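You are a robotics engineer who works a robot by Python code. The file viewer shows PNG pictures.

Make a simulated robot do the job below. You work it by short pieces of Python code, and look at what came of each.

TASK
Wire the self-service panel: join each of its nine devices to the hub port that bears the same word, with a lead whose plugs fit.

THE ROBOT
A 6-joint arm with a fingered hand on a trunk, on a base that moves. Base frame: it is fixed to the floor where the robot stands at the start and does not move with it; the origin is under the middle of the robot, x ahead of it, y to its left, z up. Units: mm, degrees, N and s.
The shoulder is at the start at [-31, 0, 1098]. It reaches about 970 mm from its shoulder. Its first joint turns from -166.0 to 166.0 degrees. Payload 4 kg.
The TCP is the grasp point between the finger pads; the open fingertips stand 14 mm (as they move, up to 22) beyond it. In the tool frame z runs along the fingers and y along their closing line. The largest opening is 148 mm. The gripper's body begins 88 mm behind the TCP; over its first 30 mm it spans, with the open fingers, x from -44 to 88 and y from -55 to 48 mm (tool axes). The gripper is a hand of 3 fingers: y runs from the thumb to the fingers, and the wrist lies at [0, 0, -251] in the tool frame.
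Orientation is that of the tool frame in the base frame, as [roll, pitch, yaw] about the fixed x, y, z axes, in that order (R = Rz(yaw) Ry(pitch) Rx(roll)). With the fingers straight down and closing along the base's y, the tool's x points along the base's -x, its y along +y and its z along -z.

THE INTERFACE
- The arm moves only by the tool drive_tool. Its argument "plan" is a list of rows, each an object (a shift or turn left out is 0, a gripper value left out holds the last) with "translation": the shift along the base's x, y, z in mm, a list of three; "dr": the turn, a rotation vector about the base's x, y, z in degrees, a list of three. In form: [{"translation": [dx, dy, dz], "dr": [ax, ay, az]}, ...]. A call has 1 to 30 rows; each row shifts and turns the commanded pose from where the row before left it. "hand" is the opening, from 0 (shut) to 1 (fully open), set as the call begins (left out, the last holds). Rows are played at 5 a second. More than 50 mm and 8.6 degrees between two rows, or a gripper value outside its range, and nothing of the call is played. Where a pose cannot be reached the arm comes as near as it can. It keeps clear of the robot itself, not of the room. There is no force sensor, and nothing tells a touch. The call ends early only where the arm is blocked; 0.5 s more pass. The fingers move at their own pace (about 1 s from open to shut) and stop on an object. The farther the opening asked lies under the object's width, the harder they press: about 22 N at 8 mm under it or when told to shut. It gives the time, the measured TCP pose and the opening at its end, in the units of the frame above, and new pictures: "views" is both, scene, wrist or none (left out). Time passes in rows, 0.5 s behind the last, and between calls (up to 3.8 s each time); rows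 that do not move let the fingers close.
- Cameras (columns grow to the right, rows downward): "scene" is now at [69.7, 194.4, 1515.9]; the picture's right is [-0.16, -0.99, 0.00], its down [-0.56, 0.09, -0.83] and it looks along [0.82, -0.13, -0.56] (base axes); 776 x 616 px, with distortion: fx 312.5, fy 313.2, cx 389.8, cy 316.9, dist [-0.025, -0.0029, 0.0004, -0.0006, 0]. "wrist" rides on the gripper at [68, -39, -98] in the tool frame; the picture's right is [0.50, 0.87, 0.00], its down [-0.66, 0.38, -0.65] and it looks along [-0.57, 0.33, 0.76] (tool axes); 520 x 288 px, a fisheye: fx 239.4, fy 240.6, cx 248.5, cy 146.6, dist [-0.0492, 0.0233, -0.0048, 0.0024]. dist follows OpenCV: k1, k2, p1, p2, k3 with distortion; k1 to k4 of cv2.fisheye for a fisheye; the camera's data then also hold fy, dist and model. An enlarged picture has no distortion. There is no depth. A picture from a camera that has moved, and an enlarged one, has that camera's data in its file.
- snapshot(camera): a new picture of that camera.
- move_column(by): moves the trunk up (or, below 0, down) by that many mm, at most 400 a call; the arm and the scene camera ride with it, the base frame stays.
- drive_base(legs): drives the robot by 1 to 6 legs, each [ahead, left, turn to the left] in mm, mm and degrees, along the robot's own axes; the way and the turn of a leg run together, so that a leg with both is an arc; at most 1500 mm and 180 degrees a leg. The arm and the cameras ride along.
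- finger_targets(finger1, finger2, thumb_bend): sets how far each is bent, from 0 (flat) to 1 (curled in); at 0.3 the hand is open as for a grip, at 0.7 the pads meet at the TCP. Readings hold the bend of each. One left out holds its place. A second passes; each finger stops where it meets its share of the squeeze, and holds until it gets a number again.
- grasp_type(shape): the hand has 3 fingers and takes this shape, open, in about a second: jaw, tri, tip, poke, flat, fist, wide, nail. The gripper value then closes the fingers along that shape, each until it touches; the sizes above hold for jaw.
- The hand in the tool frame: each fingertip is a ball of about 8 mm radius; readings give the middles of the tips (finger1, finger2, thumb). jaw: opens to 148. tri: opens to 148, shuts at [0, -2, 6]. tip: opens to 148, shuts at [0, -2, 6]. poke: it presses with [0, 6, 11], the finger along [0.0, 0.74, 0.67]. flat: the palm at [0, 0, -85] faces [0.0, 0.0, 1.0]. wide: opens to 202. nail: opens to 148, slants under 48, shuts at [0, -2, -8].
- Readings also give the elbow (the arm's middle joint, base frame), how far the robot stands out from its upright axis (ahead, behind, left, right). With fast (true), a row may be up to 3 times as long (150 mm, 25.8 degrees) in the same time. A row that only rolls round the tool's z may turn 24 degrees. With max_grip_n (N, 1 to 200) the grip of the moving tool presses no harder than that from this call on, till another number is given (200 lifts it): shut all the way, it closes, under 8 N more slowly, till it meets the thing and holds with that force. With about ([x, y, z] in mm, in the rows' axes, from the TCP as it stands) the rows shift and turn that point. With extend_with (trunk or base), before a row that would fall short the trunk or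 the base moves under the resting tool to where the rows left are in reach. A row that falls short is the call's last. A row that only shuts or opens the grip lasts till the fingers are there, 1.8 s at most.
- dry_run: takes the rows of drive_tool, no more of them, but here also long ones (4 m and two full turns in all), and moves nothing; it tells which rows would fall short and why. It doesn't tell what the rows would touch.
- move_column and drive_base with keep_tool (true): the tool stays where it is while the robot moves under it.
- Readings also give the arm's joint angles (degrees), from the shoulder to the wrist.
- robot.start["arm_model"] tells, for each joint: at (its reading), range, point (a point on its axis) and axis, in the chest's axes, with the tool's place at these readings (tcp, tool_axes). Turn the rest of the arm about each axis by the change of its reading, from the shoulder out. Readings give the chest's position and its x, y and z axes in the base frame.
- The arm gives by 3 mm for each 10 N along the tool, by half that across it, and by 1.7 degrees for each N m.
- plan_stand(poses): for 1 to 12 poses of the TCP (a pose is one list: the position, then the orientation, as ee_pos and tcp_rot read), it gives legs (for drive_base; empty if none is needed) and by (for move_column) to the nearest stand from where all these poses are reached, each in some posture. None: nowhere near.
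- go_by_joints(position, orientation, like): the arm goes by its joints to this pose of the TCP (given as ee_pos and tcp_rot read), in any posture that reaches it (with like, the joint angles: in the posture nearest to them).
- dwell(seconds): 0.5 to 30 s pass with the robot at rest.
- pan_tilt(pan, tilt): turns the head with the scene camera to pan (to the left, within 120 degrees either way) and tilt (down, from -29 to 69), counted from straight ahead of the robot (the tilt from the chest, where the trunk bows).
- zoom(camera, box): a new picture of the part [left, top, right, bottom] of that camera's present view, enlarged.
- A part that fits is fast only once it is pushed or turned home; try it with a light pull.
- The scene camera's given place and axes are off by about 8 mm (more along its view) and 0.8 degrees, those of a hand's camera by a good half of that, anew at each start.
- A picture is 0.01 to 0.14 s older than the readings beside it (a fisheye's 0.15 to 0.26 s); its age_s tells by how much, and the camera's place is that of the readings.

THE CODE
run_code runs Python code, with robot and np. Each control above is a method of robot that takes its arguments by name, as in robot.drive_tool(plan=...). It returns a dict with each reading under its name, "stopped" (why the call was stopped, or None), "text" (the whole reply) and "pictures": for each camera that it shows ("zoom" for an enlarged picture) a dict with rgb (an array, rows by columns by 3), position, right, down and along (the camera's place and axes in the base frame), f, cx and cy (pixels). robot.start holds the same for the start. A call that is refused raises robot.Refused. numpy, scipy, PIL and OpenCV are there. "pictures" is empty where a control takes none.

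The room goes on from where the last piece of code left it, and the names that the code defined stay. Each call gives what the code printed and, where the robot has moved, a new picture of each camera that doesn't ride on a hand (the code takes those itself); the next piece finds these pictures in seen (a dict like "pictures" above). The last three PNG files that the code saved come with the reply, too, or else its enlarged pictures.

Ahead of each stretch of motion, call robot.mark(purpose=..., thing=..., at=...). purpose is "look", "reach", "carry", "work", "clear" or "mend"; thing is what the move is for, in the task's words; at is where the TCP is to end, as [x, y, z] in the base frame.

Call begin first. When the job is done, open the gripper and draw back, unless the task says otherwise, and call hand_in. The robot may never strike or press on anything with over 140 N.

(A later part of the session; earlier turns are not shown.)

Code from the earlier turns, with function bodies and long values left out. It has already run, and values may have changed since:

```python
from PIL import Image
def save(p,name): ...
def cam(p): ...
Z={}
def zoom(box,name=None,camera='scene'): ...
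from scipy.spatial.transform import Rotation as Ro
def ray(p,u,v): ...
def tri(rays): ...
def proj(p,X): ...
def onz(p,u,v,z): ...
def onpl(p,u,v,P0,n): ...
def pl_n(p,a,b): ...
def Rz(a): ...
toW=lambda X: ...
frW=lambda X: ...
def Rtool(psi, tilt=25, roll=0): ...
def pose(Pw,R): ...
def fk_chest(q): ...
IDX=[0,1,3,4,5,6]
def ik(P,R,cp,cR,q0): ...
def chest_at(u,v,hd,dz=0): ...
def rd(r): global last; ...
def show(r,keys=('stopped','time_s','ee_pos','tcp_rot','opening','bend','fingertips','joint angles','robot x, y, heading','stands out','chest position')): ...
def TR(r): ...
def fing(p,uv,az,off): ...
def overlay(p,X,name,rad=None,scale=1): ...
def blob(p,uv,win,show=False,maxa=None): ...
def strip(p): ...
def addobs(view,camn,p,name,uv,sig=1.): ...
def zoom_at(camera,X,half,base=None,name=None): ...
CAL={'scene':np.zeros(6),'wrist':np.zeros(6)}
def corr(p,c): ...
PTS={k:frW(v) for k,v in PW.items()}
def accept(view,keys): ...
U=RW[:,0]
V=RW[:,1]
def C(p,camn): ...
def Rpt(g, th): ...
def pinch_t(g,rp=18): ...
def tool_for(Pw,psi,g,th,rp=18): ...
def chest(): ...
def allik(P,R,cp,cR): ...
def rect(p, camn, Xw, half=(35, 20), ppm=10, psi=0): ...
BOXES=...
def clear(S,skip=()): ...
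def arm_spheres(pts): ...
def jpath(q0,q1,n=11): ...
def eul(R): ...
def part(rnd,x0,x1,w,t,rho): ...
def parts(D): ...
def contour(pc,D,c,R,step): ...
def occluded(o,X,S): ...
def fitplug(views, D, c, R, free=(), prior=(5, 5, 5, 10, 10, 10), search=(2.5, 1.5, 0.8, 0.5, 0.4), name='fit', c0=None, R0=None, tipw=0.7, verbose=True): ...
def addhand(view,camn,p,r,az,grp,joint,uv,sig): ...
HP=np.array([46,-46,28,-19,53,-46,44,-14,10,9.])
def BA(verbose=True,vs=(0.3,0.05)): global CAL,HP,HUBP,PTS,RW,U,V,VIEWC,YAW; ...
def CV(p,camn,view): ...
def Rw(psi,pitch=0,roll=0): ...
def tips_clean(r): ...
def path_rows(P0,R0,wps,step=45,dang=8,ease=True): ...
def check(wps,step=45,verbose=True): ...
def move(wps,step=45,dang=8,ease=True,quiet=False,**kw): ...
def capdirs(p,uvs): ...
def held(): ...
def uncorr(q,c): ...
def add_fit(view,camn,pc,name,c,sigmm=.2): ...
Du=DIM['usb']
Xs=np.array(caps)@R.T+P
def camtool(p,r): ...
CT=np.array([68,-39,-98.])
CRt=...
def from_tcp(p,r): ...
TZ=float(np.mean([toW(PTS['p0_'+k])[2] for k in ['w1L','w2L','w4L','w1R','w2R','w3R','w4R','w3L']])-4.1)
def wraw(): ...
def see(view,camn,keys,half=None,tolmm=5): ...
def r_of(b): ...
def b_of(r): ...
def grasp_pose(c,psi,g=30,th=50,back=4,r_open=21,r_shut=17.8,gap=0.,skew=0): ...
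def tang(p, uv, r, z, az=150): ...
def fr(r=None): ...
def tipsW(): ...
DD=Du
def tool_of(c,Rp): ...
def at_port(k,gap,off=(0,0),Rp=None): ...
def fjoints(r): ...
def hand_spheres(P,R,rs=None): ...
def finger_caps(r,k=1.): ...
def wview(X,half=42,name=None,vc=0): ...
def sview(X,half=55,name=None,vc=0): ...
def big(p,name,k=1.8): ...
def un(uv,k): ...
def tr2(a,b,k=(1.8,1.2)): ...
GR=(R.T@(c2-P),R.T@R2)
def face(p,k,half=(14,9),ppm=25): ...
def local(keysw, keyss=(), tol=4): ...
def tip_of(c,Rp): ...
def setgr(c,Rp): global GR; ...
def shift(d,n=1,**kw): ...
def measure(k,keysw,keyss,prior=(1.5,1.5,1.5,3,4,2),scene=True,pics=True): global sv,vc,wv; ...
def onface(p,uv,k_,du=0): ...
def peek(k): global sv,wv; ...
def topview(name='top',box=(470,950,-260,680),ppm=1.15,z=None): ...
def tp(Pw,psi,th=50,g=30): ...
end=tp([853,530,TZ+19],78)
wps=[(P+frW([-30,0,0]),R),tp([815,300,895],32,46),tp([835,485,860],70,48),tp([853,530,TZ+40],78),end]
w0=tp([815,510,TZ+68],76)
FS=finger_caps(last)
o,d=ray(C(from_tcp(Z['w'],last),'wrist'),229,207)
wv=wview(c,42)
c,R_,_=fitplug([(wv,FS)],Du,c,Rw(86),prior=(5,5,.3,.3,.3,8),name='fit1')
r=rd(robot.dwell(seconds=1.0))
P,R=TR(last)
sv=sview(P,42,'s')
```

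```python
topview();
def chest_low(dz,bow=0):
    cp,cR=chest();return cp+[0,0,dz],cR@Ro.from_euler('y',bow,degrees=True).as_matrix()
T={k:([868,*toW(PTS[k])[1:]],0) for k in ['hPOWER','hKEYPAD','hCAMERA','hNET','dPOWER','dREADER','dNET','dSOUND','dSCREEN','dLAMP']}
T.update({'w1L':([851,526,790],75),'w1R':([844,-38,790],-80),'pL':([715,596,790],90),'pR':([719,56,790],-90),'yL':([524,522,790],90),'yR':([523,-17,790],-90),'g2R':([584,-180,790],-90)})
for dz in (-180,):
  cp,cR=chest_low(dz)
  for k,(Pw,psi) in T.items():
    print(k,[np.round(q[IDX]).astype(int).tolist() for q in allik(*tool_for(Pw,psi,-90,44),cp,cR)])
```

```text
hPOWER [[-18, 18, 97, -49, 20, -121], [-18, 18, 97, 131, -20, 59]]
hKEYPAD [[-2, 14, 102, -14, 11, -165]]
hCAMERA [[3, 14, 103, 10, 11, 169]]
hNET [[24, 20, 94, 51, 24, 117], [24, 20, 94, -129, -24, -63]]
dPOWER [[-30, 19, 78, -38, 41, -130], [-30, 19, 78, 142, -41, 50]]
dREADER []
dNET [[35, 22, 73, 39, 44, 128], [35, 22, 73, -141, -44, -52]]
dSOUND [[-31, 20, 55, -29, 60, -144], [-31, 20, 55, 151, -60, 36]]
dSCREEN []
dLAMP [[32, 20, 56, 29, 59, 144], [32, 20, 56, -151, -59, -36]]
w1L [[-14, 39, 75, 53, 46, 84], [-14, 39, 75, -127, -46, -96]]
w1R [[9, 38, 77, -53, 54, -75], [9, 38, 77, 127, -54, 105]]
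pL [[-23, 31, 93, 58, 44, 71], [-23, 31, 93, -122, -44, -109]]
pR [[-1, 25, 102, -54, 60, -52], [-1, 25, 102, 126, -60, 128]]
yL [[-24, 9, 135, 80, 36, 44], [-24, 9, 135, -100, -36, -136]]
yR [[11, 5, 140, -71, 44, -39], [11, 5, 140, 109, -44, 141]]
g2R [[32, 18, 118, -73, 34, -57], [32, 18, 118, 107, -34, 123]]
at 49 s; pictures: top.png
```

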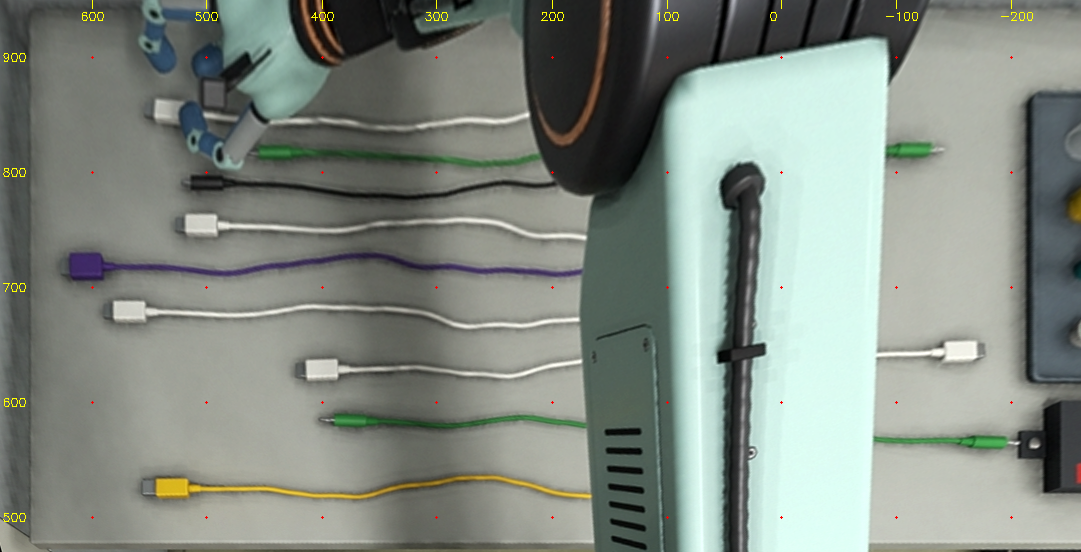

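```python
G=-90;TH=48
PL=dict(c=frW([851.2,530.5,783.1]),psi=85.1)
P,R=TR(last);Pa,Ra=tool_for([800,500,850],72,-90,TH,18)
# roll the long way round (joint 6 cannot pass 180)
n=11;Rmid=R@Ro.from_euler('z',-240,degrees=True).as_matrix();rest=Ro.from_matrix(Ra@Rmid.T).as_rotvec();print(np.degrees(rest))
zt=R[:,2];rows=[{'translation':((Pa-P)/3).tolist(),'dr':(zt*-8).tolist()}]*3+[{'dr':(zt*-216/9).tolist()}]*9+[{'dr':np.degrees(rest).tolist()}]
print(robot.dry_run(plan=rows)['text'])
RS=(22,22,22)
for a in range(0,-241,-40): print(a,{k:v for k,v in clear(hand_spheres(Pa,R@Ro.from_euler('z',a,degrees=True).as_matrix())).items() if v<50})
RS=(21,21,-10.7)
for sk in (-8,-12,-15):
    print(sk,clear(hand_spheres(*tool_for([851,526,789],85+sk,-90,TH,18))))
```

```text
[-1.5  1.1 -4.2]
every row is in reach
fingertips at the last pose, as now bent (base frame): [[878.0, 352.0, 858.0], [844.0, 369.0, 858.0], [871.0, 380.0, 883.0]]
0 {}
-40 {}
-80 {}
-120 {}
-160 {'hub': 42.3}
-200 {'hub': 5.4, 'low': 43.2}
-240 {'hub': 30.1, 'low': 9.7}
-8 {'hub': 27.2, 'low': 27.4, 'up': 98.8, 'wall': 2.2, 'shelf': 418.3, 'table': 0.2, 'lwall': 131.4, 'tray': 521.8}
-12 {'hub': 36.0, 'low': 39.8, 'up': 105.7, 'wall': 6.6, 'shelf': 418.3, 'table': 0.2, 'lwall': 130.1, 'tray': 525.0}
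-15 {'hub': 37.7, 'low': 49.0, 'up': 111.2, 'wall': 10.2, 'shelf': 418.3, 'table': 0.2, 'lwall': 129.2, 'tray': 528.0}
at 49 s; pictures: scene
```

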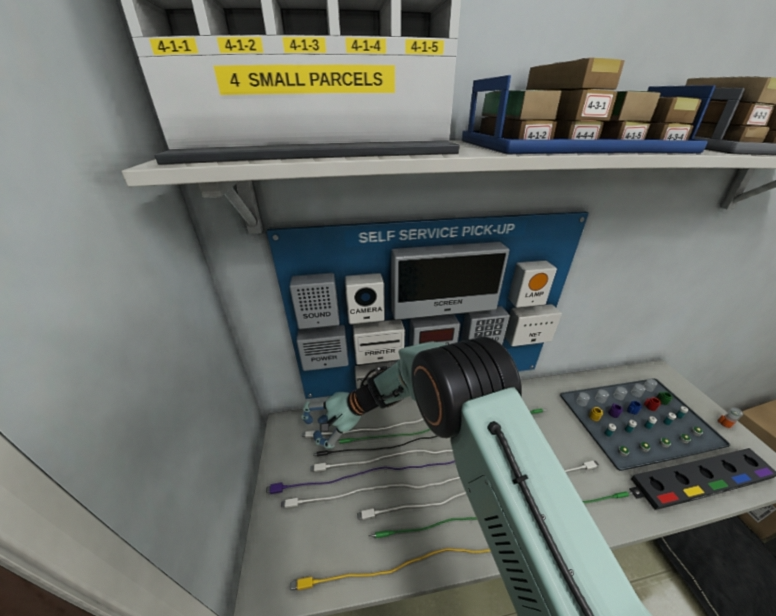

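```python
Pa,Ra=tool_for([782,518,845],73,-90,TH,18);rest=Ro.from_matrix(Ra@Rmid.T).as_rotvec()
rows=[{'translation':((Pa-P)/3).tolist(),'dr':(zt*-8).tolist()}]*3+[{'dr':(zt*-216/9).tolist()}]*9+[{'dr':np.degrees(rest).tolist()}]
robot.mark(purpose='reach',thing='left plug of the rearmost white lead',at=PL['c'].tolist())
r=rd(robot.drive_tool(plan=rows));show(r)
r=rd(robot.finger_targets(finger1=0.632,finger2=0.632,thumb_bend=0.82));fr()
Pg,Rg=grasp_pose(PL['c'],PL['psi'],g=-90,th=TH,skew=-11,gap=0)
wps=[(Pg+frW([-18,0,30]),Rg),(Pg+[0,0,12],Rg)];check(wps)
```

```text
{'stopped': None, 'time_s': 52.4, 'ee_pos': [852.5, 393.5, 855.8], 'tcp_rot': [-132.3, 0.0, -25.7], 'opening': 28.7, 'bend': [0.67, 0.67, 0.56], 'fingertips': [[19.1, 10.7, -7.7], [-18.9, 10.8, -8.1], [-0.4, -22.0, -7.5]], 'joint angles': [-13.4, 43.4, 0.0, 96.4, -93.6, -37.8, -134.9], 'robot x, y, heading': [273.4, 173.1, -8.1], 'stands out': [617.0, 293.0, 348.0, 260.0], 'chest position': [212.8, 177.3, 1103.1]}
t 53.6 bend [0.67, 0.67, 0.83] r,t,z [[16.0, 0.3, 1.8], [17.1, 1.1, 1.9], [-13.9, 0.5, -14.9]]
rows 3 ikerr 0.0 clear {'hub': 34.0, 'low': 15.5, 'wall': 5.5, 'table': 13.1} qend [ -12.   56.   76. -104.  -40. -123.] max dq [ 1.  6. 10.  5.  1.  6.] min|q5| 38
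at 54 s; pictures: scene
```

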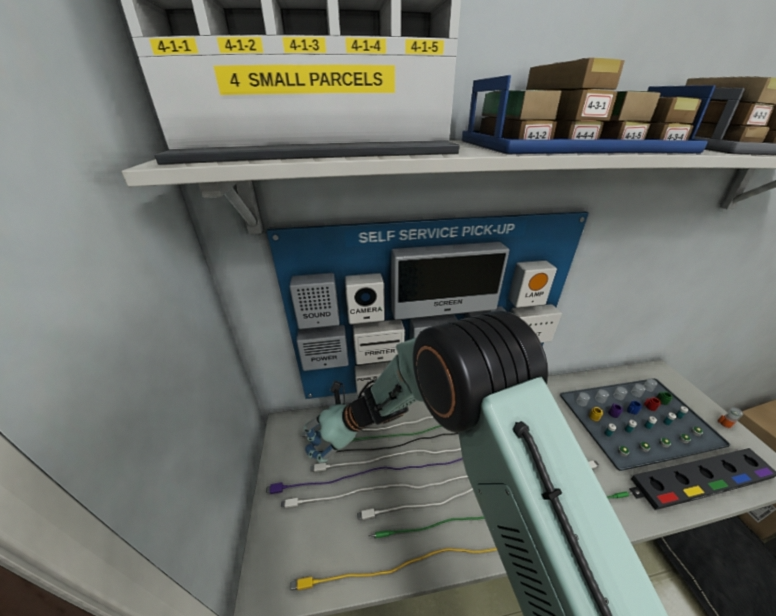

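```python
move(wps,step=30);fr()
c=PL['c'];wv=wview(c,45,'w');sv=sview(c,40,'s');FS=finger_caps(last)
c,R_,_=fitplug([(wv,FS)],Du,c,Rw(85),prior=(5,5,.3,.3,.3,8),name='fit1');fitplug([(wv,FS)],Du,c,R_,prior=(5,5,5,.3,.3,8),name=None);print(tipsW())
```

```text
t 54.9 at [850.9 527.6 813.4] err [-0.4 -0.4  0.8] [0.07, -0.12, -0.13] q [ -12.   56.   76. -104.  -40. -124.] bend [0.63, 0.63, 0.83]
t 54.9 bend [0.63, 0.63, 0.83] r,t,z [[20.5, 0.2, 6.6], [20.5, 0.9, 4.7], [-14.0, 0.3, -18.3]]
fit c [848.89, 533.74, 783.16] rpy [0.0, 0.1, 84.5] {} n [85] sd [0.13, 0.23, 0.29, 0.29, 0.3, 0.43]
fit c [850.2, 531.99, 785.63] rpy [-0.0, 0.1, 84.6] {} n [89] sd [0.2, 0.33, 0.44, 0.29, 0.3, 0.41]
[[867.4 520.7  22.4]
 [832.6 529.9  24.2]
 [844.8 505.4  36.3]]
at 55 s; pictures: scene, w.png, s.png, fit1.png
```

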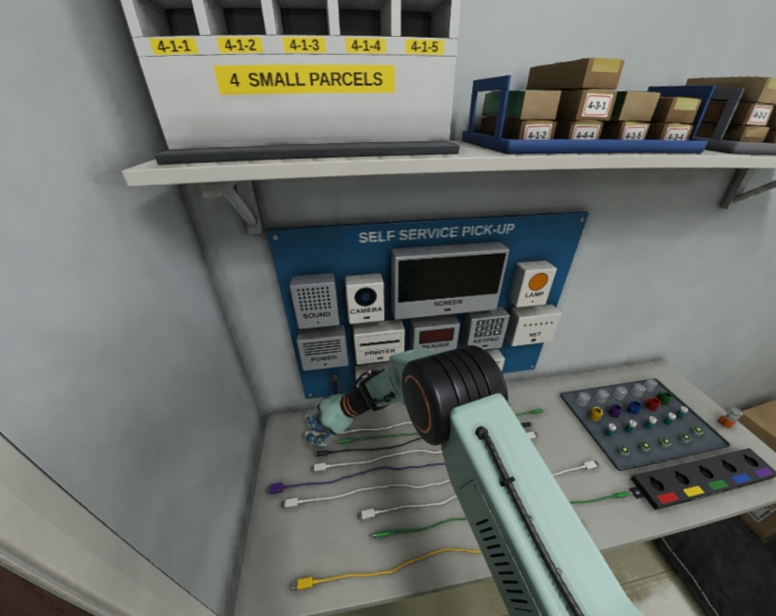

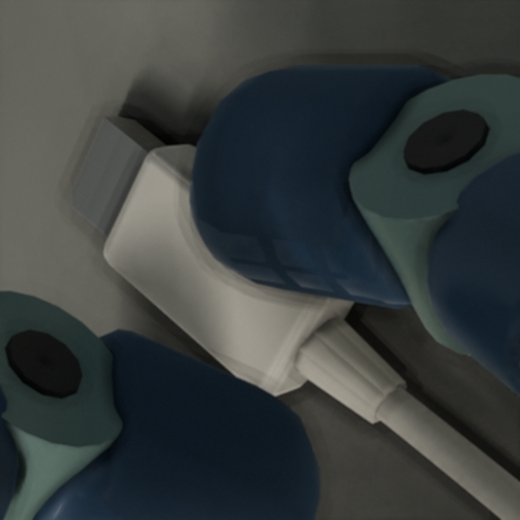

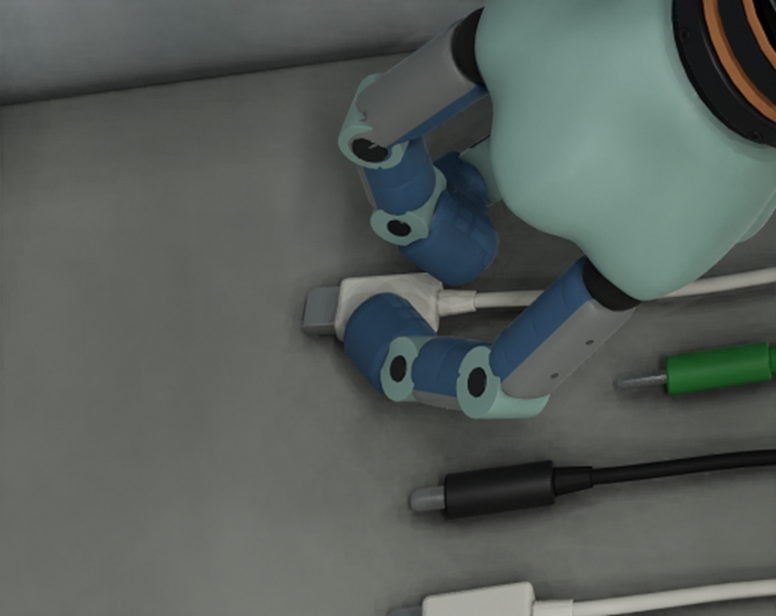

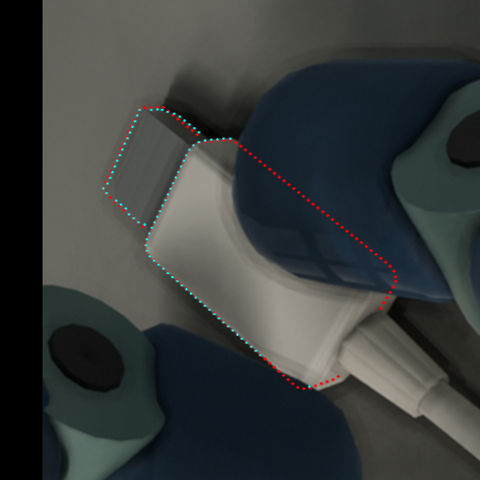

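```python
P,R=TR(last)
p=robot.snapshot(camera='wrist')['pictures']['wrist'];q=from_tcp(p,last);print('given - tcp (wall)',toW(np.array(p['position'])-q['position']))
def capX(az,r,j,side):
    e=np.array([np.cos(np.radians(az)),np.sin(np.radians(az)),0]);n=np.array([-e[1],e[0],0]);a,b=fjoints(r)[2-j];return e*a+[0,0,b]+n*side*HP[8+j]
s=sv['f']/np.dot(P-sv['position'],sv['along'])
for j,uv in ((0,(477,382)),(1,(398,367))):
    n=np.array([-.5,-.866,0]);side=np.sign((R.T@(sv['position']-P))@n)
    u=proj(sv,R@capX(150,21,j,side)+P)[0];print(j,np.round((blob(sv,uv,25)[0]-u)/s,2).tolist())
fitplug([(sv,FS)],Du,PL['c'],Rw(85),prior=(5,5,.3,.3,.3,8),name=None)
c,R_,_=fitplug([(wv,np.c_[FS[:,:3],FS[:,3]*.93])],Du,frW([851,531,787]),Rw(85),prior=(5,5,5,.3,.3,8),name='fit1',search=(1.5,1,.8,.5))
save(p,'w.png')
```

```text
given - tcp (wall) [ 0.  -0.1 -1.4]
0 [1.67, 0.54]
1 [0.12, 4.11]
fit c [851.31, 530.92, 783.1] rpy [-0.0, 0.0, 85.0] {} n [108] sd [0.25, 0.09, 0.3, 0.3, 0.3, 0.57]
fit c [850.25, 531.93, 785.71] rpy [-0.0, 0.0, 84.7] {} n [96] sd [0.19, 0.31, 0.43, 0.29, 0.3, 0.37]
at 55 s; pictures: fit1.png, w.png
```

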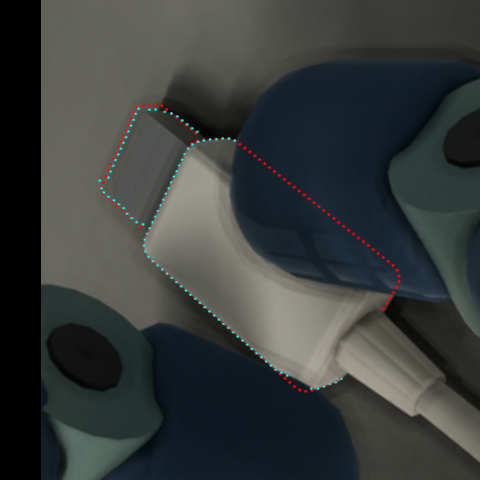

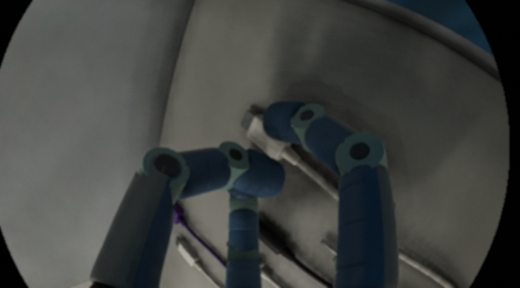

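```python
def from_tcp(p,r,wgt=.5):
    P,R=TR(r);q=dict(p);q['position']=(P+R@CT)*(1-wgt)+wgt*np.array(p['position'])
    q['right'],q['down'],q['along']=Ro.from_matrix([R@CRt,np.c_[p['right'],p['down'],p['along']]]).mean([1-wgt,wgt]).as_matrix().T;return q
def hand_pose():
    # the tool pose that goes with the wrist pictures
    q=wraw();R=np.c_[q['right'],q['down'],q['along']]@CRt.T;return q['position']-R@CT,R
def HR():
    P,R=hand_pose();return dict(last,ee_pos=P,tcp_rot=eul(R))
def plug_rel(c,R_,D,free_z=True,name='fit1'):
    global wv
    wv=wview(c,45);FS=finger_caps(HR(),.95)
    c,R_,_=fitplug([(wv,FS)],D,c,R_,prior=(5,5,3 if free_z else .2,.5,.5,6),name=name,search=(2.5,1.5,1,.8,.5))
    P,R=hand_pose();T=(np.array(last['fingertips'])@R.T+P-c)@R_+[0,0,D['t']/2];print('tips in plug (height over table)',T[:2].tolist().__repr__() if 0 else np.round(T[:2],1).tolist())
    return c,R_
shift([-.55,1.8,-11.2],3);fr()
c,R_=plug_rel(frW([850.6,531.4,784.5]),Rw(84.8),Du)
```

```text
asked [-0.55, 1.8, -11.2] got [-0.43, 1.45, -10.6] None
t 56.0 bend [0.63, 0.63, 0.85] r,t,z [[20.5, 0.2, 6.6], [20.5, 0.9, 4.7], [-13.9, 0.2, -16.4]]
fit c [850.21, 531.78, 786.66] rpy [0.0, 0.0, 84.5] {} n [67] sd [0.22, 0.37, 0.5, 0.48, 0.49, 0.69]
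tips in plug (height over table) [[-7.7, -17.5, 7.5], [-2.0, 17.9, 9.4]]
at 56 s; pictures: scene, fit1.png
```

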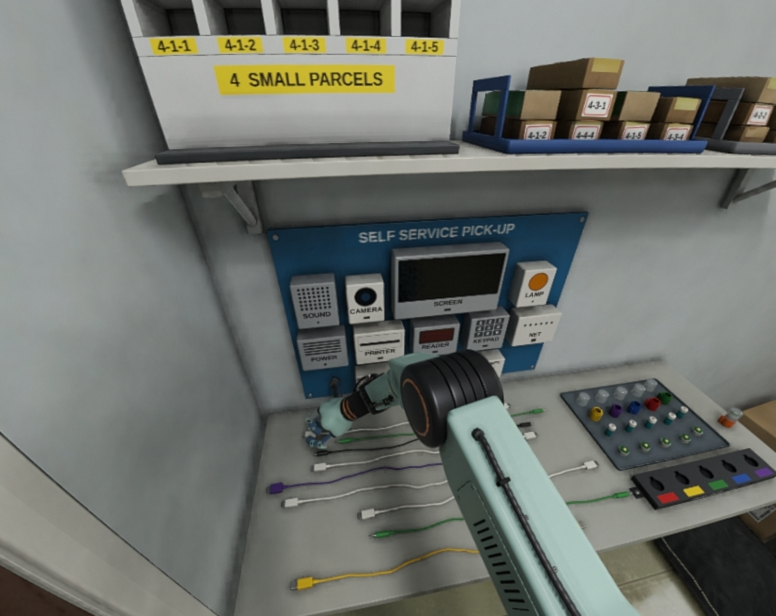

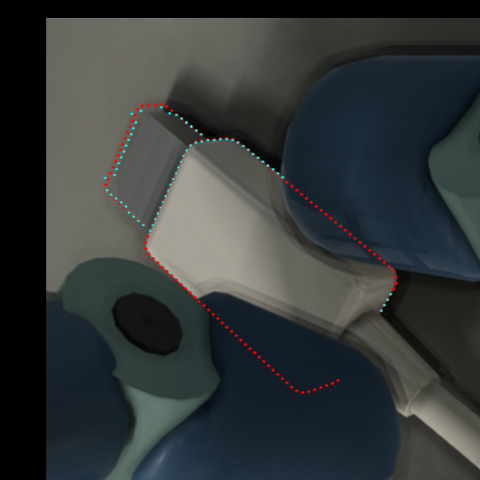

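```python
def toolcam():
    q=dict(robot.snapshot(camera='wrist')['pictures']['wrist']);q['position']=CT;q['right'],q['down'],q['along']=CRt.T;return corr(q,CAL['wrist'])
def cap_tool(az,j,uv):
    wb=toolcam();o,d=ray(wb,*uv);p=dict(zoom_at('wrist',o+d*90,42,wb));p['position']=CT;p['right'],p['down'],p['along']=CRt.T;p=corr(p,CAL['wrist'])
    b=blob(p,proj(p,o+d*90)[0],115)[0];n=np.array([-np.sin(np.radians(az)),np.cos(np.radians(az)),0]);o,d=ray(p,*b)
    sg=np.sign(o@n);X=o+d*(sg*HP[8+j]-o@n)/(d@n);return X,X-2*sg*HP[8+j]*n
TC=[cap_tool(-90,0,(162,163)),cap_tool(-90,1,(235,155))];F1=[cap_tool(30,0,(360,150)),cap_tool(30,1,(307,116))];print(TC,F1)
P,R=hand_pose();sv=sview(P,40,'s');s=sv['f']/np.dot(P-sv['position'],sv['along'])
mir=np.array([-1,1,1]);Xs=np.array([TC[0][1],TC[1][1],F1[0][0]*mir,F1[0][1]*mir,F1[1][0]*mir,F1[1][1]*mir])@R.T+P
for u in proj(sv,Xs):
    b=blob(sv,u,30);print(u,None if b is None else np.round((b[0]-u)/s,2).tolist())
overlay(sv,Xs,'s')
```

```text
Traceback (most recent call last):
  File "code84", line 8, in <module>
    TC=[cap_tool(-90,0,(162,163)),cap_tool(-90,1,(235,155))];F1=[cap_tool(30,0,(360,150)),cap_tool(30,1,(307,116))];print(TC,F1)
        ~~~~~~~~^^^^^^^^^^^^^^^^^
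  File "code84", line 6, in cap_tool
    b=blob(p,proj(p,o+d*90)[0],115)[0];n=np.array([-np.sin(np.radians(az)),np.cos(np.radians(az)),0]);o,d=ray(p,*b)
      ~~~~~~~~~~~~~~~~~~~~~~~~~~~~~^^^
TypeError: 'NoneType' object is not subscriptable
at 56 s; pictures: 411_zoom.png
```

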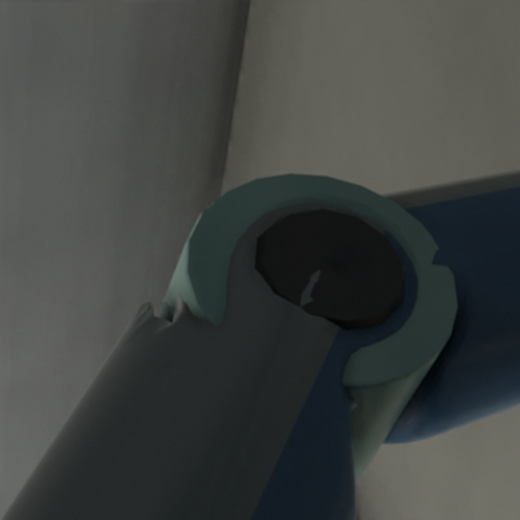

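```python
TC=cap_tool(-90,1,(237,155));F1=cap_tool(30,1,(307,116));print(TC,F1)
P,R=hand_pose();sv=sview(P,40,'s');s=sv['f']/np.dot(P-sv['position'],sv['along'])
mir=np.array([-1,1,1]);Xs=np.array([TC[1],F1[1]*mir])@R.T+P;off=[]
for u in proj(sv,Xs):
    b=blob(sv,u,30);off.append((b[0]-u)/s);print(u,np.round(off[-1],2).tolist())
overlay(sv,Xs,'s')
for o in off:
    sv2=dict(sv);sv2['position']=sv['position']+o[0]*sv['right']+o[1]*sv['down'];sv2['position']=sv['position']-(o[0]*sv['right']+o[1]*sv['down'])
    FS=finger_caps(HR(),.95);c2,R2,_=fitplug([(wv,FS),(sv2,FS)],Du,c,R_,prior=(5,5,5,.5,.5,6),name='fit1',search=(2,1.5,1,.8,.5))
    print(np.round((np.array(last['fingertips'])@R.T+P-c2)@R2+[0,0,4.1],1)[:2].tolist())
```

```text
(array([  8.6,  -8.6, -17.6]), array([ -8.6,  -8.6, -17.6])) (array([35.6, 10.7, -8.9]), array([27.1, 25.5, -8.9]))
[396.2 293.8] [1.45, 0.56]
Traceback (most recent call last):
  File "code85", line 6, in <module>
    b=blob(sv,u,30);off.append((b[0]-u)/s);print(u,np.round(off[-1],2).tolist())
                                ~^^^
TypeError: 'NoneType' object is not subscriptable
at 56 s; pictures: s.png
```

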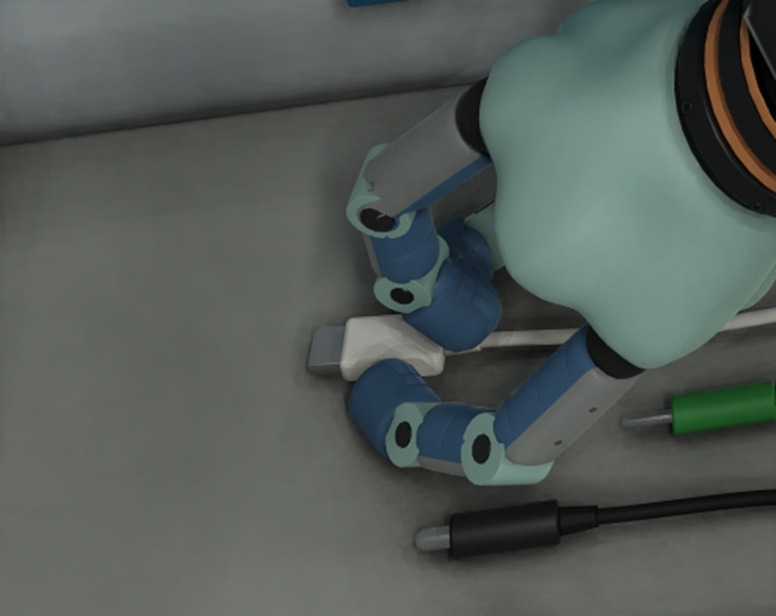

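```python
Xs=np.array([TC[1],F1[0]*mir])@R.T+P;off=[]
for u in proj(sv,Xs):
    b=blob(sv,u,30);off.append((b[0]-u)/s);print(u,np.round(off[-1],2).tolist())
for o in off+[np.zeros(2)]:
    sv2=dict(sv);sv2['position']=sv['position']+(o[0]*sv['right']+o[1]*sv['down'])*-1
    FS=finger_caps(HR(),.95);c2,R2,_=fitplug([(wv,FS),(sv2,FS)],Du,c,R_,prior=(5,5,5,.5,.5,6),name='fit1',search=(3,2,1.5,1,.8,.5))
    print(np.round((np.array(last['fingertips'])@R.T+P-c2)@R2+[0,0,4.1],1)[:2].tolist())
```

```text
[396.2 293.8] [1.45, 0.56]
[398. 430.] [1.34, 1.15]
fit c [850.06, 531.97, 786.2] rpy [0.0, 0.0, 84.9] {} n [71, 92] sd [0.11, 0.08, 0.13, 0.43, 0.48, 0.58]
[[-8.0, -17.6, 7.9], [-2.0, 17.8, 9.9]]
fit c [850.23, 531.7, 786.73] rpy [-0.0, 0.1, 84.6] {} n [66, 93] sd [0.1, 0.07, 0.13, 0.43, 0.47, 0.51]
[[-7.7, -17.5, 7.4], [-1.9, 18.0, 9.3]]
fit c [851.17, 530.29, 788.61] rpy [-0.0, 0.1, 85.5] {} n [65, 79] sd [0.11, 0.11, 0.17, 0.47, 0.48, 0.68]
[[-6.6, -16.3, 5.5], [-0.2, 19.0, 7.5]]
at 56 s; pictures: fit1.png
```

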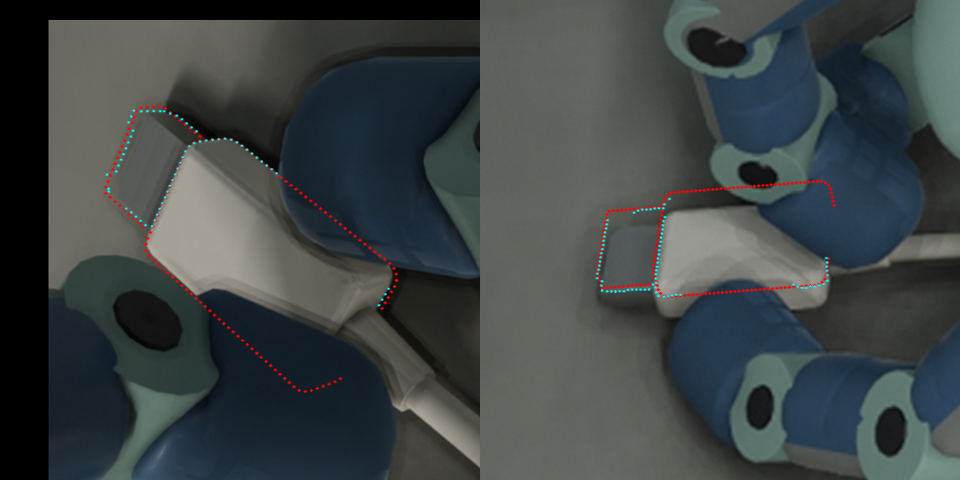

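```python
cs,Rs,_=fitplug([(sv,FS)],Du,PL['c'],Rw(85),prior=(5,5,.3,.3,.3,8),name='fit0')
cw,Rw_,_=fitplug([(wv,FS)],Du,frW([848.6,534,783.5]),Rw(85),prior=(5,5,.3,.3,.3,2),name='fit1')
def unit(x): return x/np.linalg.norm(x)
for o in off+[np.zeros(2)]:
  for cc in (c,cw):
    X,e=tri([(sv['position']-(o[0]*sv['right']+o[1]*sv['down']),unit(cs-sv['position'])),(wv['position'],unit(cc-wv['position']))])
    print(toW(X),np.round(e,2),np.round((np.array(last['fingertips'])@R.T+P-X)@Rs+[0,0,4.1],1)[:2].tolist())
print(toW(P),toW(TR(last)[0]))
```

```text
fit c [851.31, 530.89, 783.1] rpy [-0.0, -0.0, 84.7] {} n [90] sd [0.3, 0.09, 0.3, 0.3, 0.3, 0.92]
fit c [848.91, 534.07, 783.52] rpy [0.0, 0.0, 84.8] {} n [65] sd [0.16, 0.25, 0.29, 0.29, 0.3, 0.65]
[850.  531.9 786.2] [0.1 0.1] [[-7.9, -17.7, 7.9], [-2.0, 17.7, 9.8]]
[850.2 532.1 786.1] [0.3 0.3] [[-8.2, -17.5, 8.1], [-2.3, 17.9, 10.0]]
[850.2 531.7 786.7] [0.1 0.1] [[-7.7, -17.4, 7.4], [-1.8, 18.0, 9.3]]
[850.5 531.9 786.6] [0.3 0.3] [[-8.0, -17.2, 7.6], [-2.1, 18.2, 9.5]]
[849.7 531.2 785.9] [0.9 0.9] [[-7.2, -17.9, 8.2], [-1.3, 17.5, 10.1]]
[850.  531.5 785.8] [1.1 1.1] [[-7.5, -17.7, 8.4], [-1.6, 17.7, 10.3]]
[850.4 529.2 802.2] [850.5 529.  802.8]
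at 56 s; pictures: fit0.png, fit1.png
```

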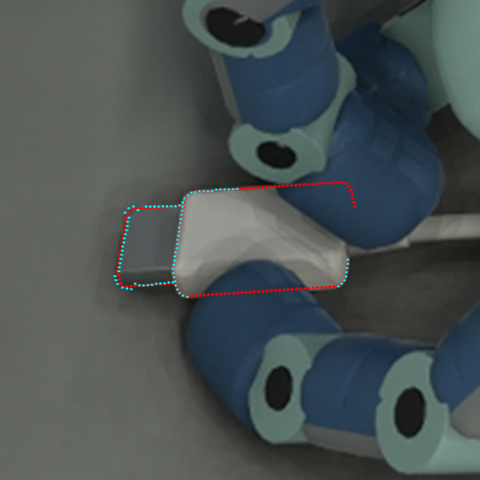

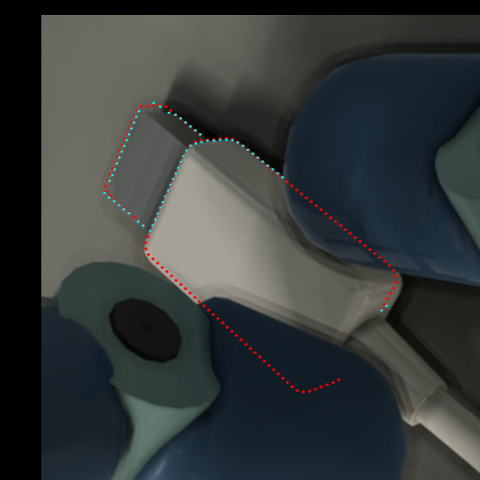

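```python
def cap_in(p,uv,az=30,j=1):
    p=dict(p);p['position']=CT;p['right'],p['down'],p['along']=CRt.T;p=corr(p,CAL['wrist']);b=blob(p,uv,75)[0]
    n=np.array([-np.sin(np.radians(az)),np.cos(np.radians(az)),0]);o,d=ray(p,*b);return o+d*(np.sign(o@n)*HP[8+j]-o@n)/(d@n)
print(np.round(cap_in(Z['w'],(446,141)),2).tolist(),np.round(F1[0],2).tolist(),np.round(cap_in(Z['w'],(45,363),-90),2).tolist(),np.round(TC[0],2).tolist())
```

```text
[35.62, 10.68, -8.8] [35.64, 10.7, -8.88] [8.56, -8.72, -18.58] [8.56, -8.63, -17.57]
at 56 s; pictures: none, as the robot has not moved
```

```python
CAP0=F1[0].copy()
shift([0,0,-1.2]);fr();print('cap moved',np.round(cap_tool(30,1,(307,116))[0]-CAP0,2).tolist())
c,R_=plug_rel(frW([850.2,531.8,786.4]),Rw(84.8),Du)
```

```text
asked [0.0, 0.0, -1.2] got [0.58, 0.8, -1.5] None
t 56.7 bend [0.63, 0.63, 0.83] r,t,z [[20.5, 0.2, 6.6], [20.5, 0.9, 4.7], [-13.9, 0.2, -16.4]]
cap moved [-0.0, -0.0, 0.07]
fit c [850.23, 531.35, 786.37] rpy [0.0, 0.1, 84.5] {} n [65] sd [0.23, 0.35, 0.48, 0.49, 0.49, 0.72]
tips in plug (height over table) [[-6.7, -17.7, 6.8], [-0.9, 17.8, 8.6]]
at 57 s; pictures: scene, fit1.png
```

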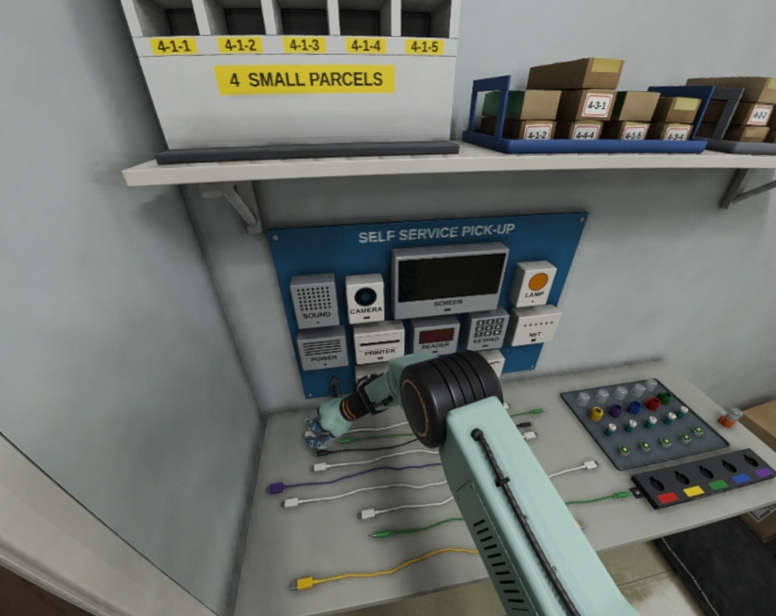

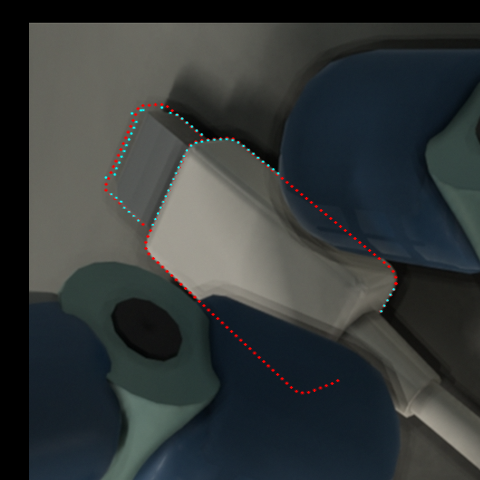

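```python
shift([0,0,-1.2]);fr();print('cap moved',np.round(cap_tool(30,1,(307,116))[0]-CAP0,2).tolist(),toW(TR(last)[0]),toW(hand_pose()[0]))
c,R_=plug_rel(c,R_,Du)
```

```text
asked [0.0, 0.0, -1.2] got [-0.84, 0.17, -1.1] None
t 57.4 bend [0.63, 0.63, 0.86] r,t,z [[19.9, -0.4, 5.1], [20.5, 0.9, 4.7], [-13.9, 0.2, -16.4]]
cap moved [-0.04, -0.02, 0.25] [850.2 530.  800.2] [850.9 529.5 800. ]
fit c [850.55, 531.88, 786.1] rpy [0.0, 0.1, 84.5] {} n [63] sd [0.22, 0.37, 0.5, 0.49, 0.49, 0.72]
tips in plug (height over table) [[-8.1, -17.3, 7.4], [-1.8, 17.8, 7.7]]
at 57 s; pictures: scene, fit1.png
```

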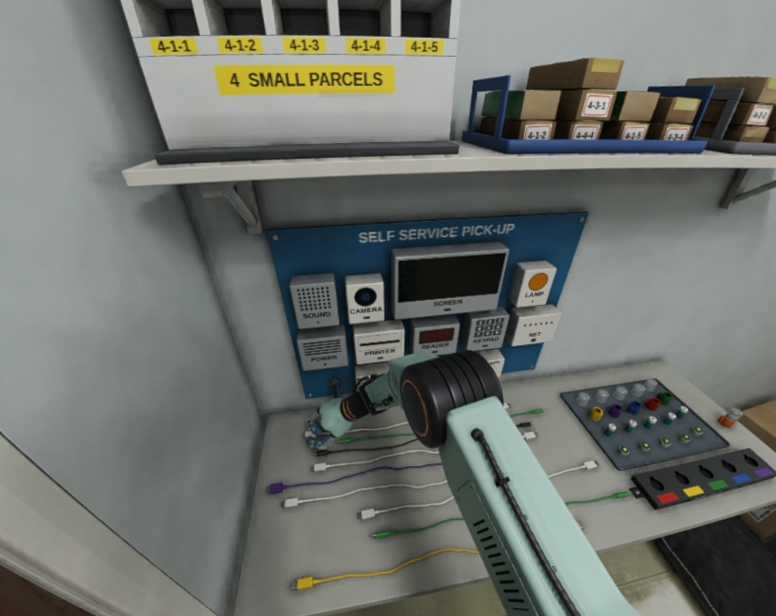

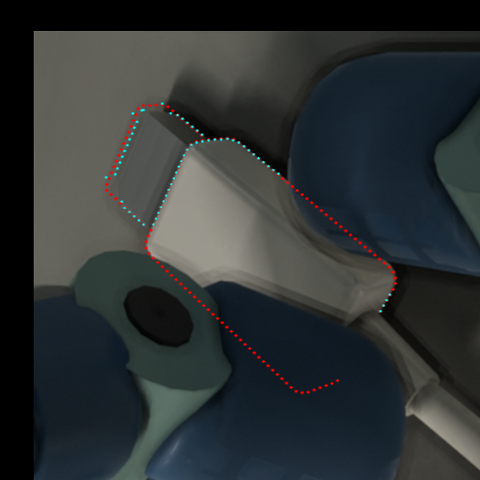

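```python
Ptouch=hand_pose()[0];print('plug rel at touch',toW(c-Ptouch))
P0=TR(last)[0]
r=rd(robot.finger_targets(finger1=0.68,finger2=0.68));fr();print(toW(TR(r)[0]-P0))
wv=wview(c,45,'w');sv=sview(c,30,'s')
```

```text
plug rel at touch [ -0.4   2.4 -13.9]
t 58.3 bend [0.65, 0.65, 0.84] r,t,z [[14.3, -1.7, 7.9], [14.8, 1.2, 7.6], [-14.1, -0.3, -15.6]]
[-0.   0.2 -0.5]
at 58 s; pictures: scene, w.png, s.png
```

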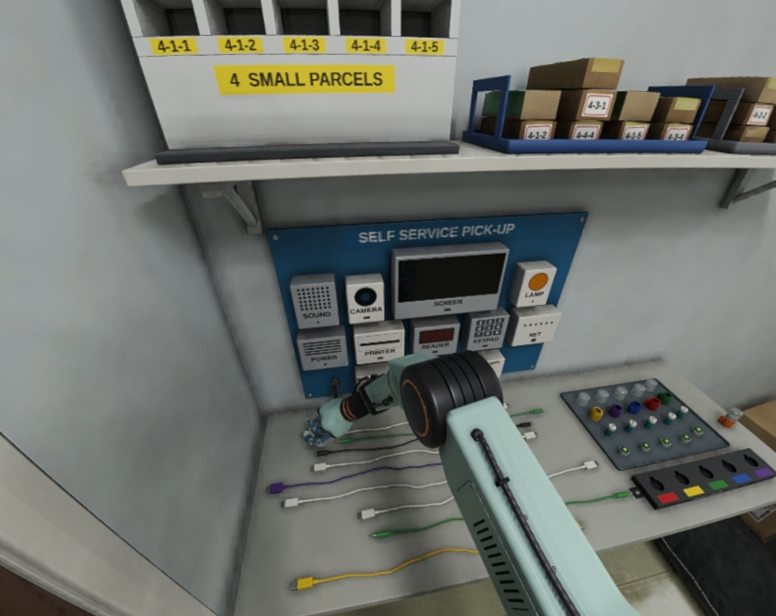

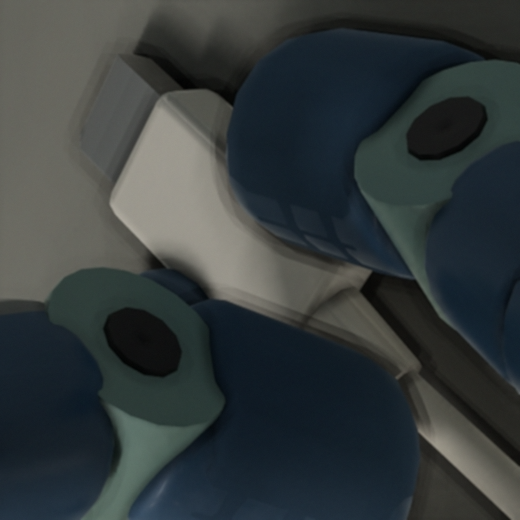

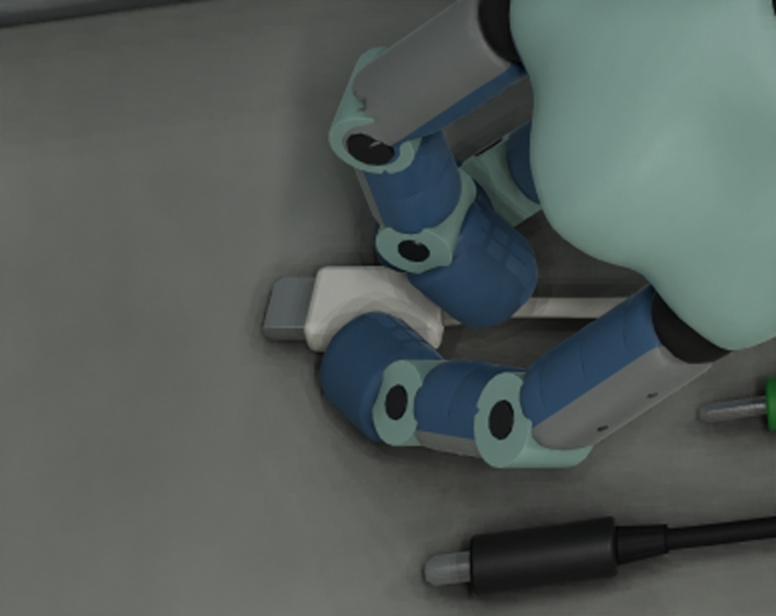

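```python
c,R_=plug_rel(frW([850.8,533,786.2]),Rw(77),Du,name='fit0')
def setgr(c,Rp):
    global GR
    P,R=hand_pose();GR=(R.T@(c-P),R.T@Rp)
def held():
    P,R=hand_pose();return P+R@GR[0],R@GR[1]
setgr(c,R_)
robot.mark(purpose='carry',thing='white lead plug to hub port PRINTER',at=(PTS['hPRINTER']-U*20).tolist())
r=rd(robot.drive_tool(plan=[{'translation':frW(t).tolist()} for t in ([0,0,4],[-2,0,8],[-10,-2,10],[-18,-4,10],[-15,-4,8])]));fr()
def inhand(prior=(3,3,3,12,10,6),search=(2.5,1.5,1,.8,.5),name='fit1',D=None):
    global wv
    c,R_=held();wv=wview(c+R_[:,0]*4,45);FS=finger_caps(HR(),.95)
    c,R_,_=fitplug([(wv,FS)],D or DD,c,R_,prior=prior,name=name,search=search)
    P,R=hand_pose();print('tips in plug',np.round((np.array(last['fingertips'])@R.T+P-c)@R_,1)[:2].tolist(),'change',np.round(R_.T@(c-held()[0]),1).tolist(),np.round(np.degrees(Ro.from_matrix(held()[1].T@R_).as_rotvec()),1).tolist())
    return c,R_
c,R_=inhand();sv=sview(c,30,'s')
```

```text
fit c [851.84, 536.26, 785.1] rpy [-0.1, 0.1, 80.3] {} n [59] sd [0.38, 0.89, 1.04, 0.48, 0.49, 0.72]
tips in plug (height over table) [[-6.0, -13.5, 8.9], [-3.7, 13.0, 8.7]]
t 59.8 bend [0.65, 0.65, 0.85] r,t,z [[14.3, 0.2, 9.1], [14.6, 0.7, 8.0], [-15.4, -0.1, -15.5]]
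fit c [806.86, 525.72, 825.37] rpy [2.2, 8.2, 83.6] {} n [62] sd [0.45, 1.08, 1.41, 0.96, 1.37, 0.76]
tips in plug [[-6.8, -12.3, 1.8], [-3.1, 12.8, 2.5]] change [-0.4, 0.2, 0.5] [2.2, 8.2, 3.2]
at 60 s; pictures: scene, fit0.png, fit1.png, s.png
```

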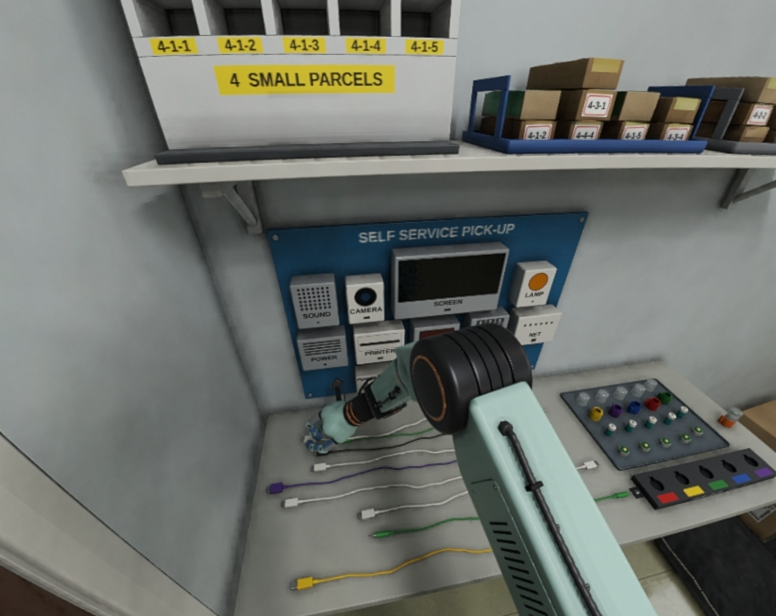

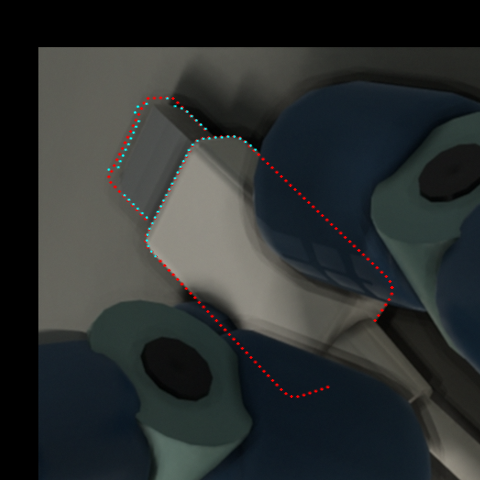

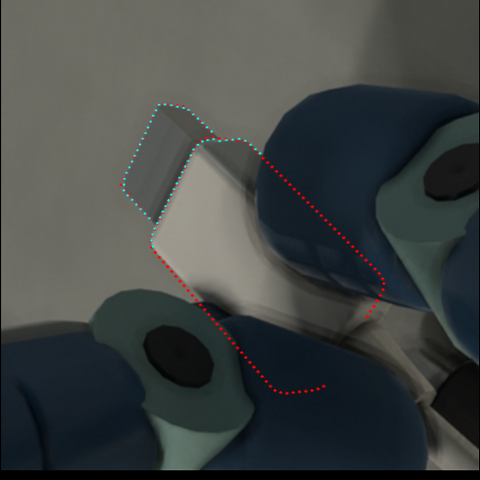

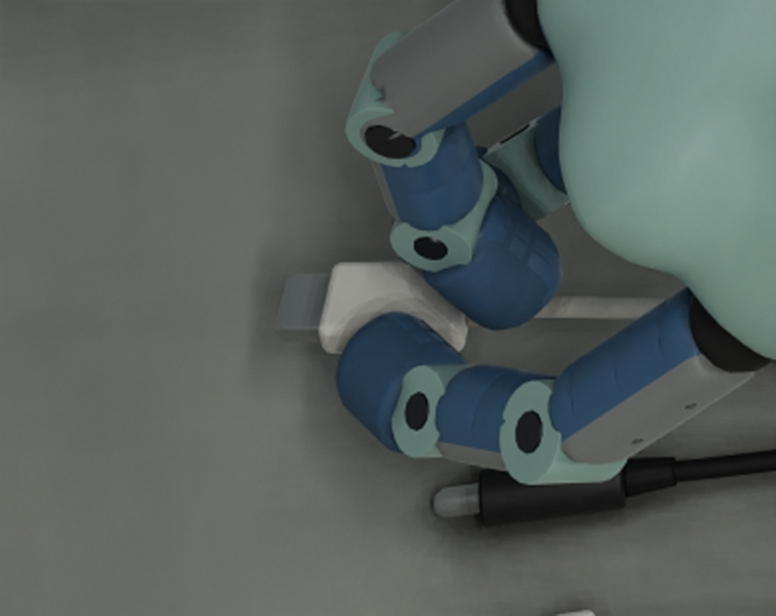

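```python
setgr(c,R_);RS=(15,15,-14)
def chest_shift(dv,du=0):
    cp,cR=chest();return cp+V*dv+U*du,cR
for dv in (0,-70,-110):
    cp,cR=chest_shift(dv)
    print(dv,[np.round(q[IDX]).astype(int).tolist() for q in allik(*at_port('hPRINTER',25),cp,cR)],[np.round(q[IDX]).astype(int).tolist() for q in allik(*at_port('hPRINTER',-9),cp,cR)])
print(clear(hand_spheres(*at_port('hPRINTER',-9.3))))
```

```text
0 [] []
-70 [[-5, 32, 121, -157, 40, -10], [-5, 32, 121, 23, -40, 170]] [[-5, 34, 115, -156, 36, -13], [-5, 34, 115, 24, -36, 167]]
-110 [[-11, 33, 120, -150, 41, -14], [-11, 33, 120, 30, -41, 166]] [[-10, 35, 113, -148, 37, -17], [-10, 35, 113, 32, -37, 163]]
{'hub': 9.7, 'low': 29.6, 'up': 118.5, 'wall': 58.2, 'shelf': 354.3, 'table': 104.1, 'lwall': 432.4, 'tray': 321.1}
at 60 s; pictures: none, as the robot has not moved
```

```python
import inspect
print(BOXES)
print(last['text'] if 'text' in last else last)
topview()
sb=robot.snapshot(camera='scene')['pictures']['scene'];Image.fromarray(sb['rgb']).resize((1164,924)).save('scene.png')
wb=robot.snapshot(camera='wrist')['pictures']['wrist'];Image.fromarray(wb['rgb']).resize((1040,576)).save('wrist.png')
```

```text
{'hub': ([888.5, -12, 864], [940, 396, 944]), 'low': ([888.5, -140, 974], [940, 523, 1071]), 'up': ([888.5, -85, 1096], [940, 518, 1256]), 'wall': ([937, -2000, 0], [1100, 2000, 2500]), 'shelf': ([738, -1500, 1438], [950, 645, 1900]), 'table': ([478, -700, 740], [950, 660, 778.2]), 'lwall': ([-500, 670, 0], [950, 900, 2500]), 'tray': ([600, -570, 780], [870, -210, 825])}
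time_s: 59.8
ee_pos: [876.3, 388.9, 839.4]
tcp_rot: [-131.8, -0.2, -25.0]
opening: 13.5
shape: fingers
bend: [0.65, 0.65, 0.85]
fingertips: [[12.3, 7.3, 9.1], [-13.0, 6.7, 8.0], [-0.1, 15.4, -15.5]]
joint angles: [-12.5, 47.9, 0.0, 89.8, -96.8, -39.1, -132.2]
elbow: [576.9, 194.5, 1273.8]
joints allow a turn about the tool's z of: [300.0, -40.0]
trunk travel left (down, up): [-250.0, 67.0]
robot x, y, heading: [273.4, 173.0, -8.1]
stands out: [642.0, 293.0, 348.0, 260.0]
chest position: [212.7, 177.3, 1103.0]
chest axes: [[0.9787, -0.1358, -0.1542], [0.1374, 0.9905, 0.0], [0.1527, -0.0212, 0.988]]
head pan, tilt: [-9.2, 34.2]
at 60 s; pictures: top.png, scene.png, wrist.png
```

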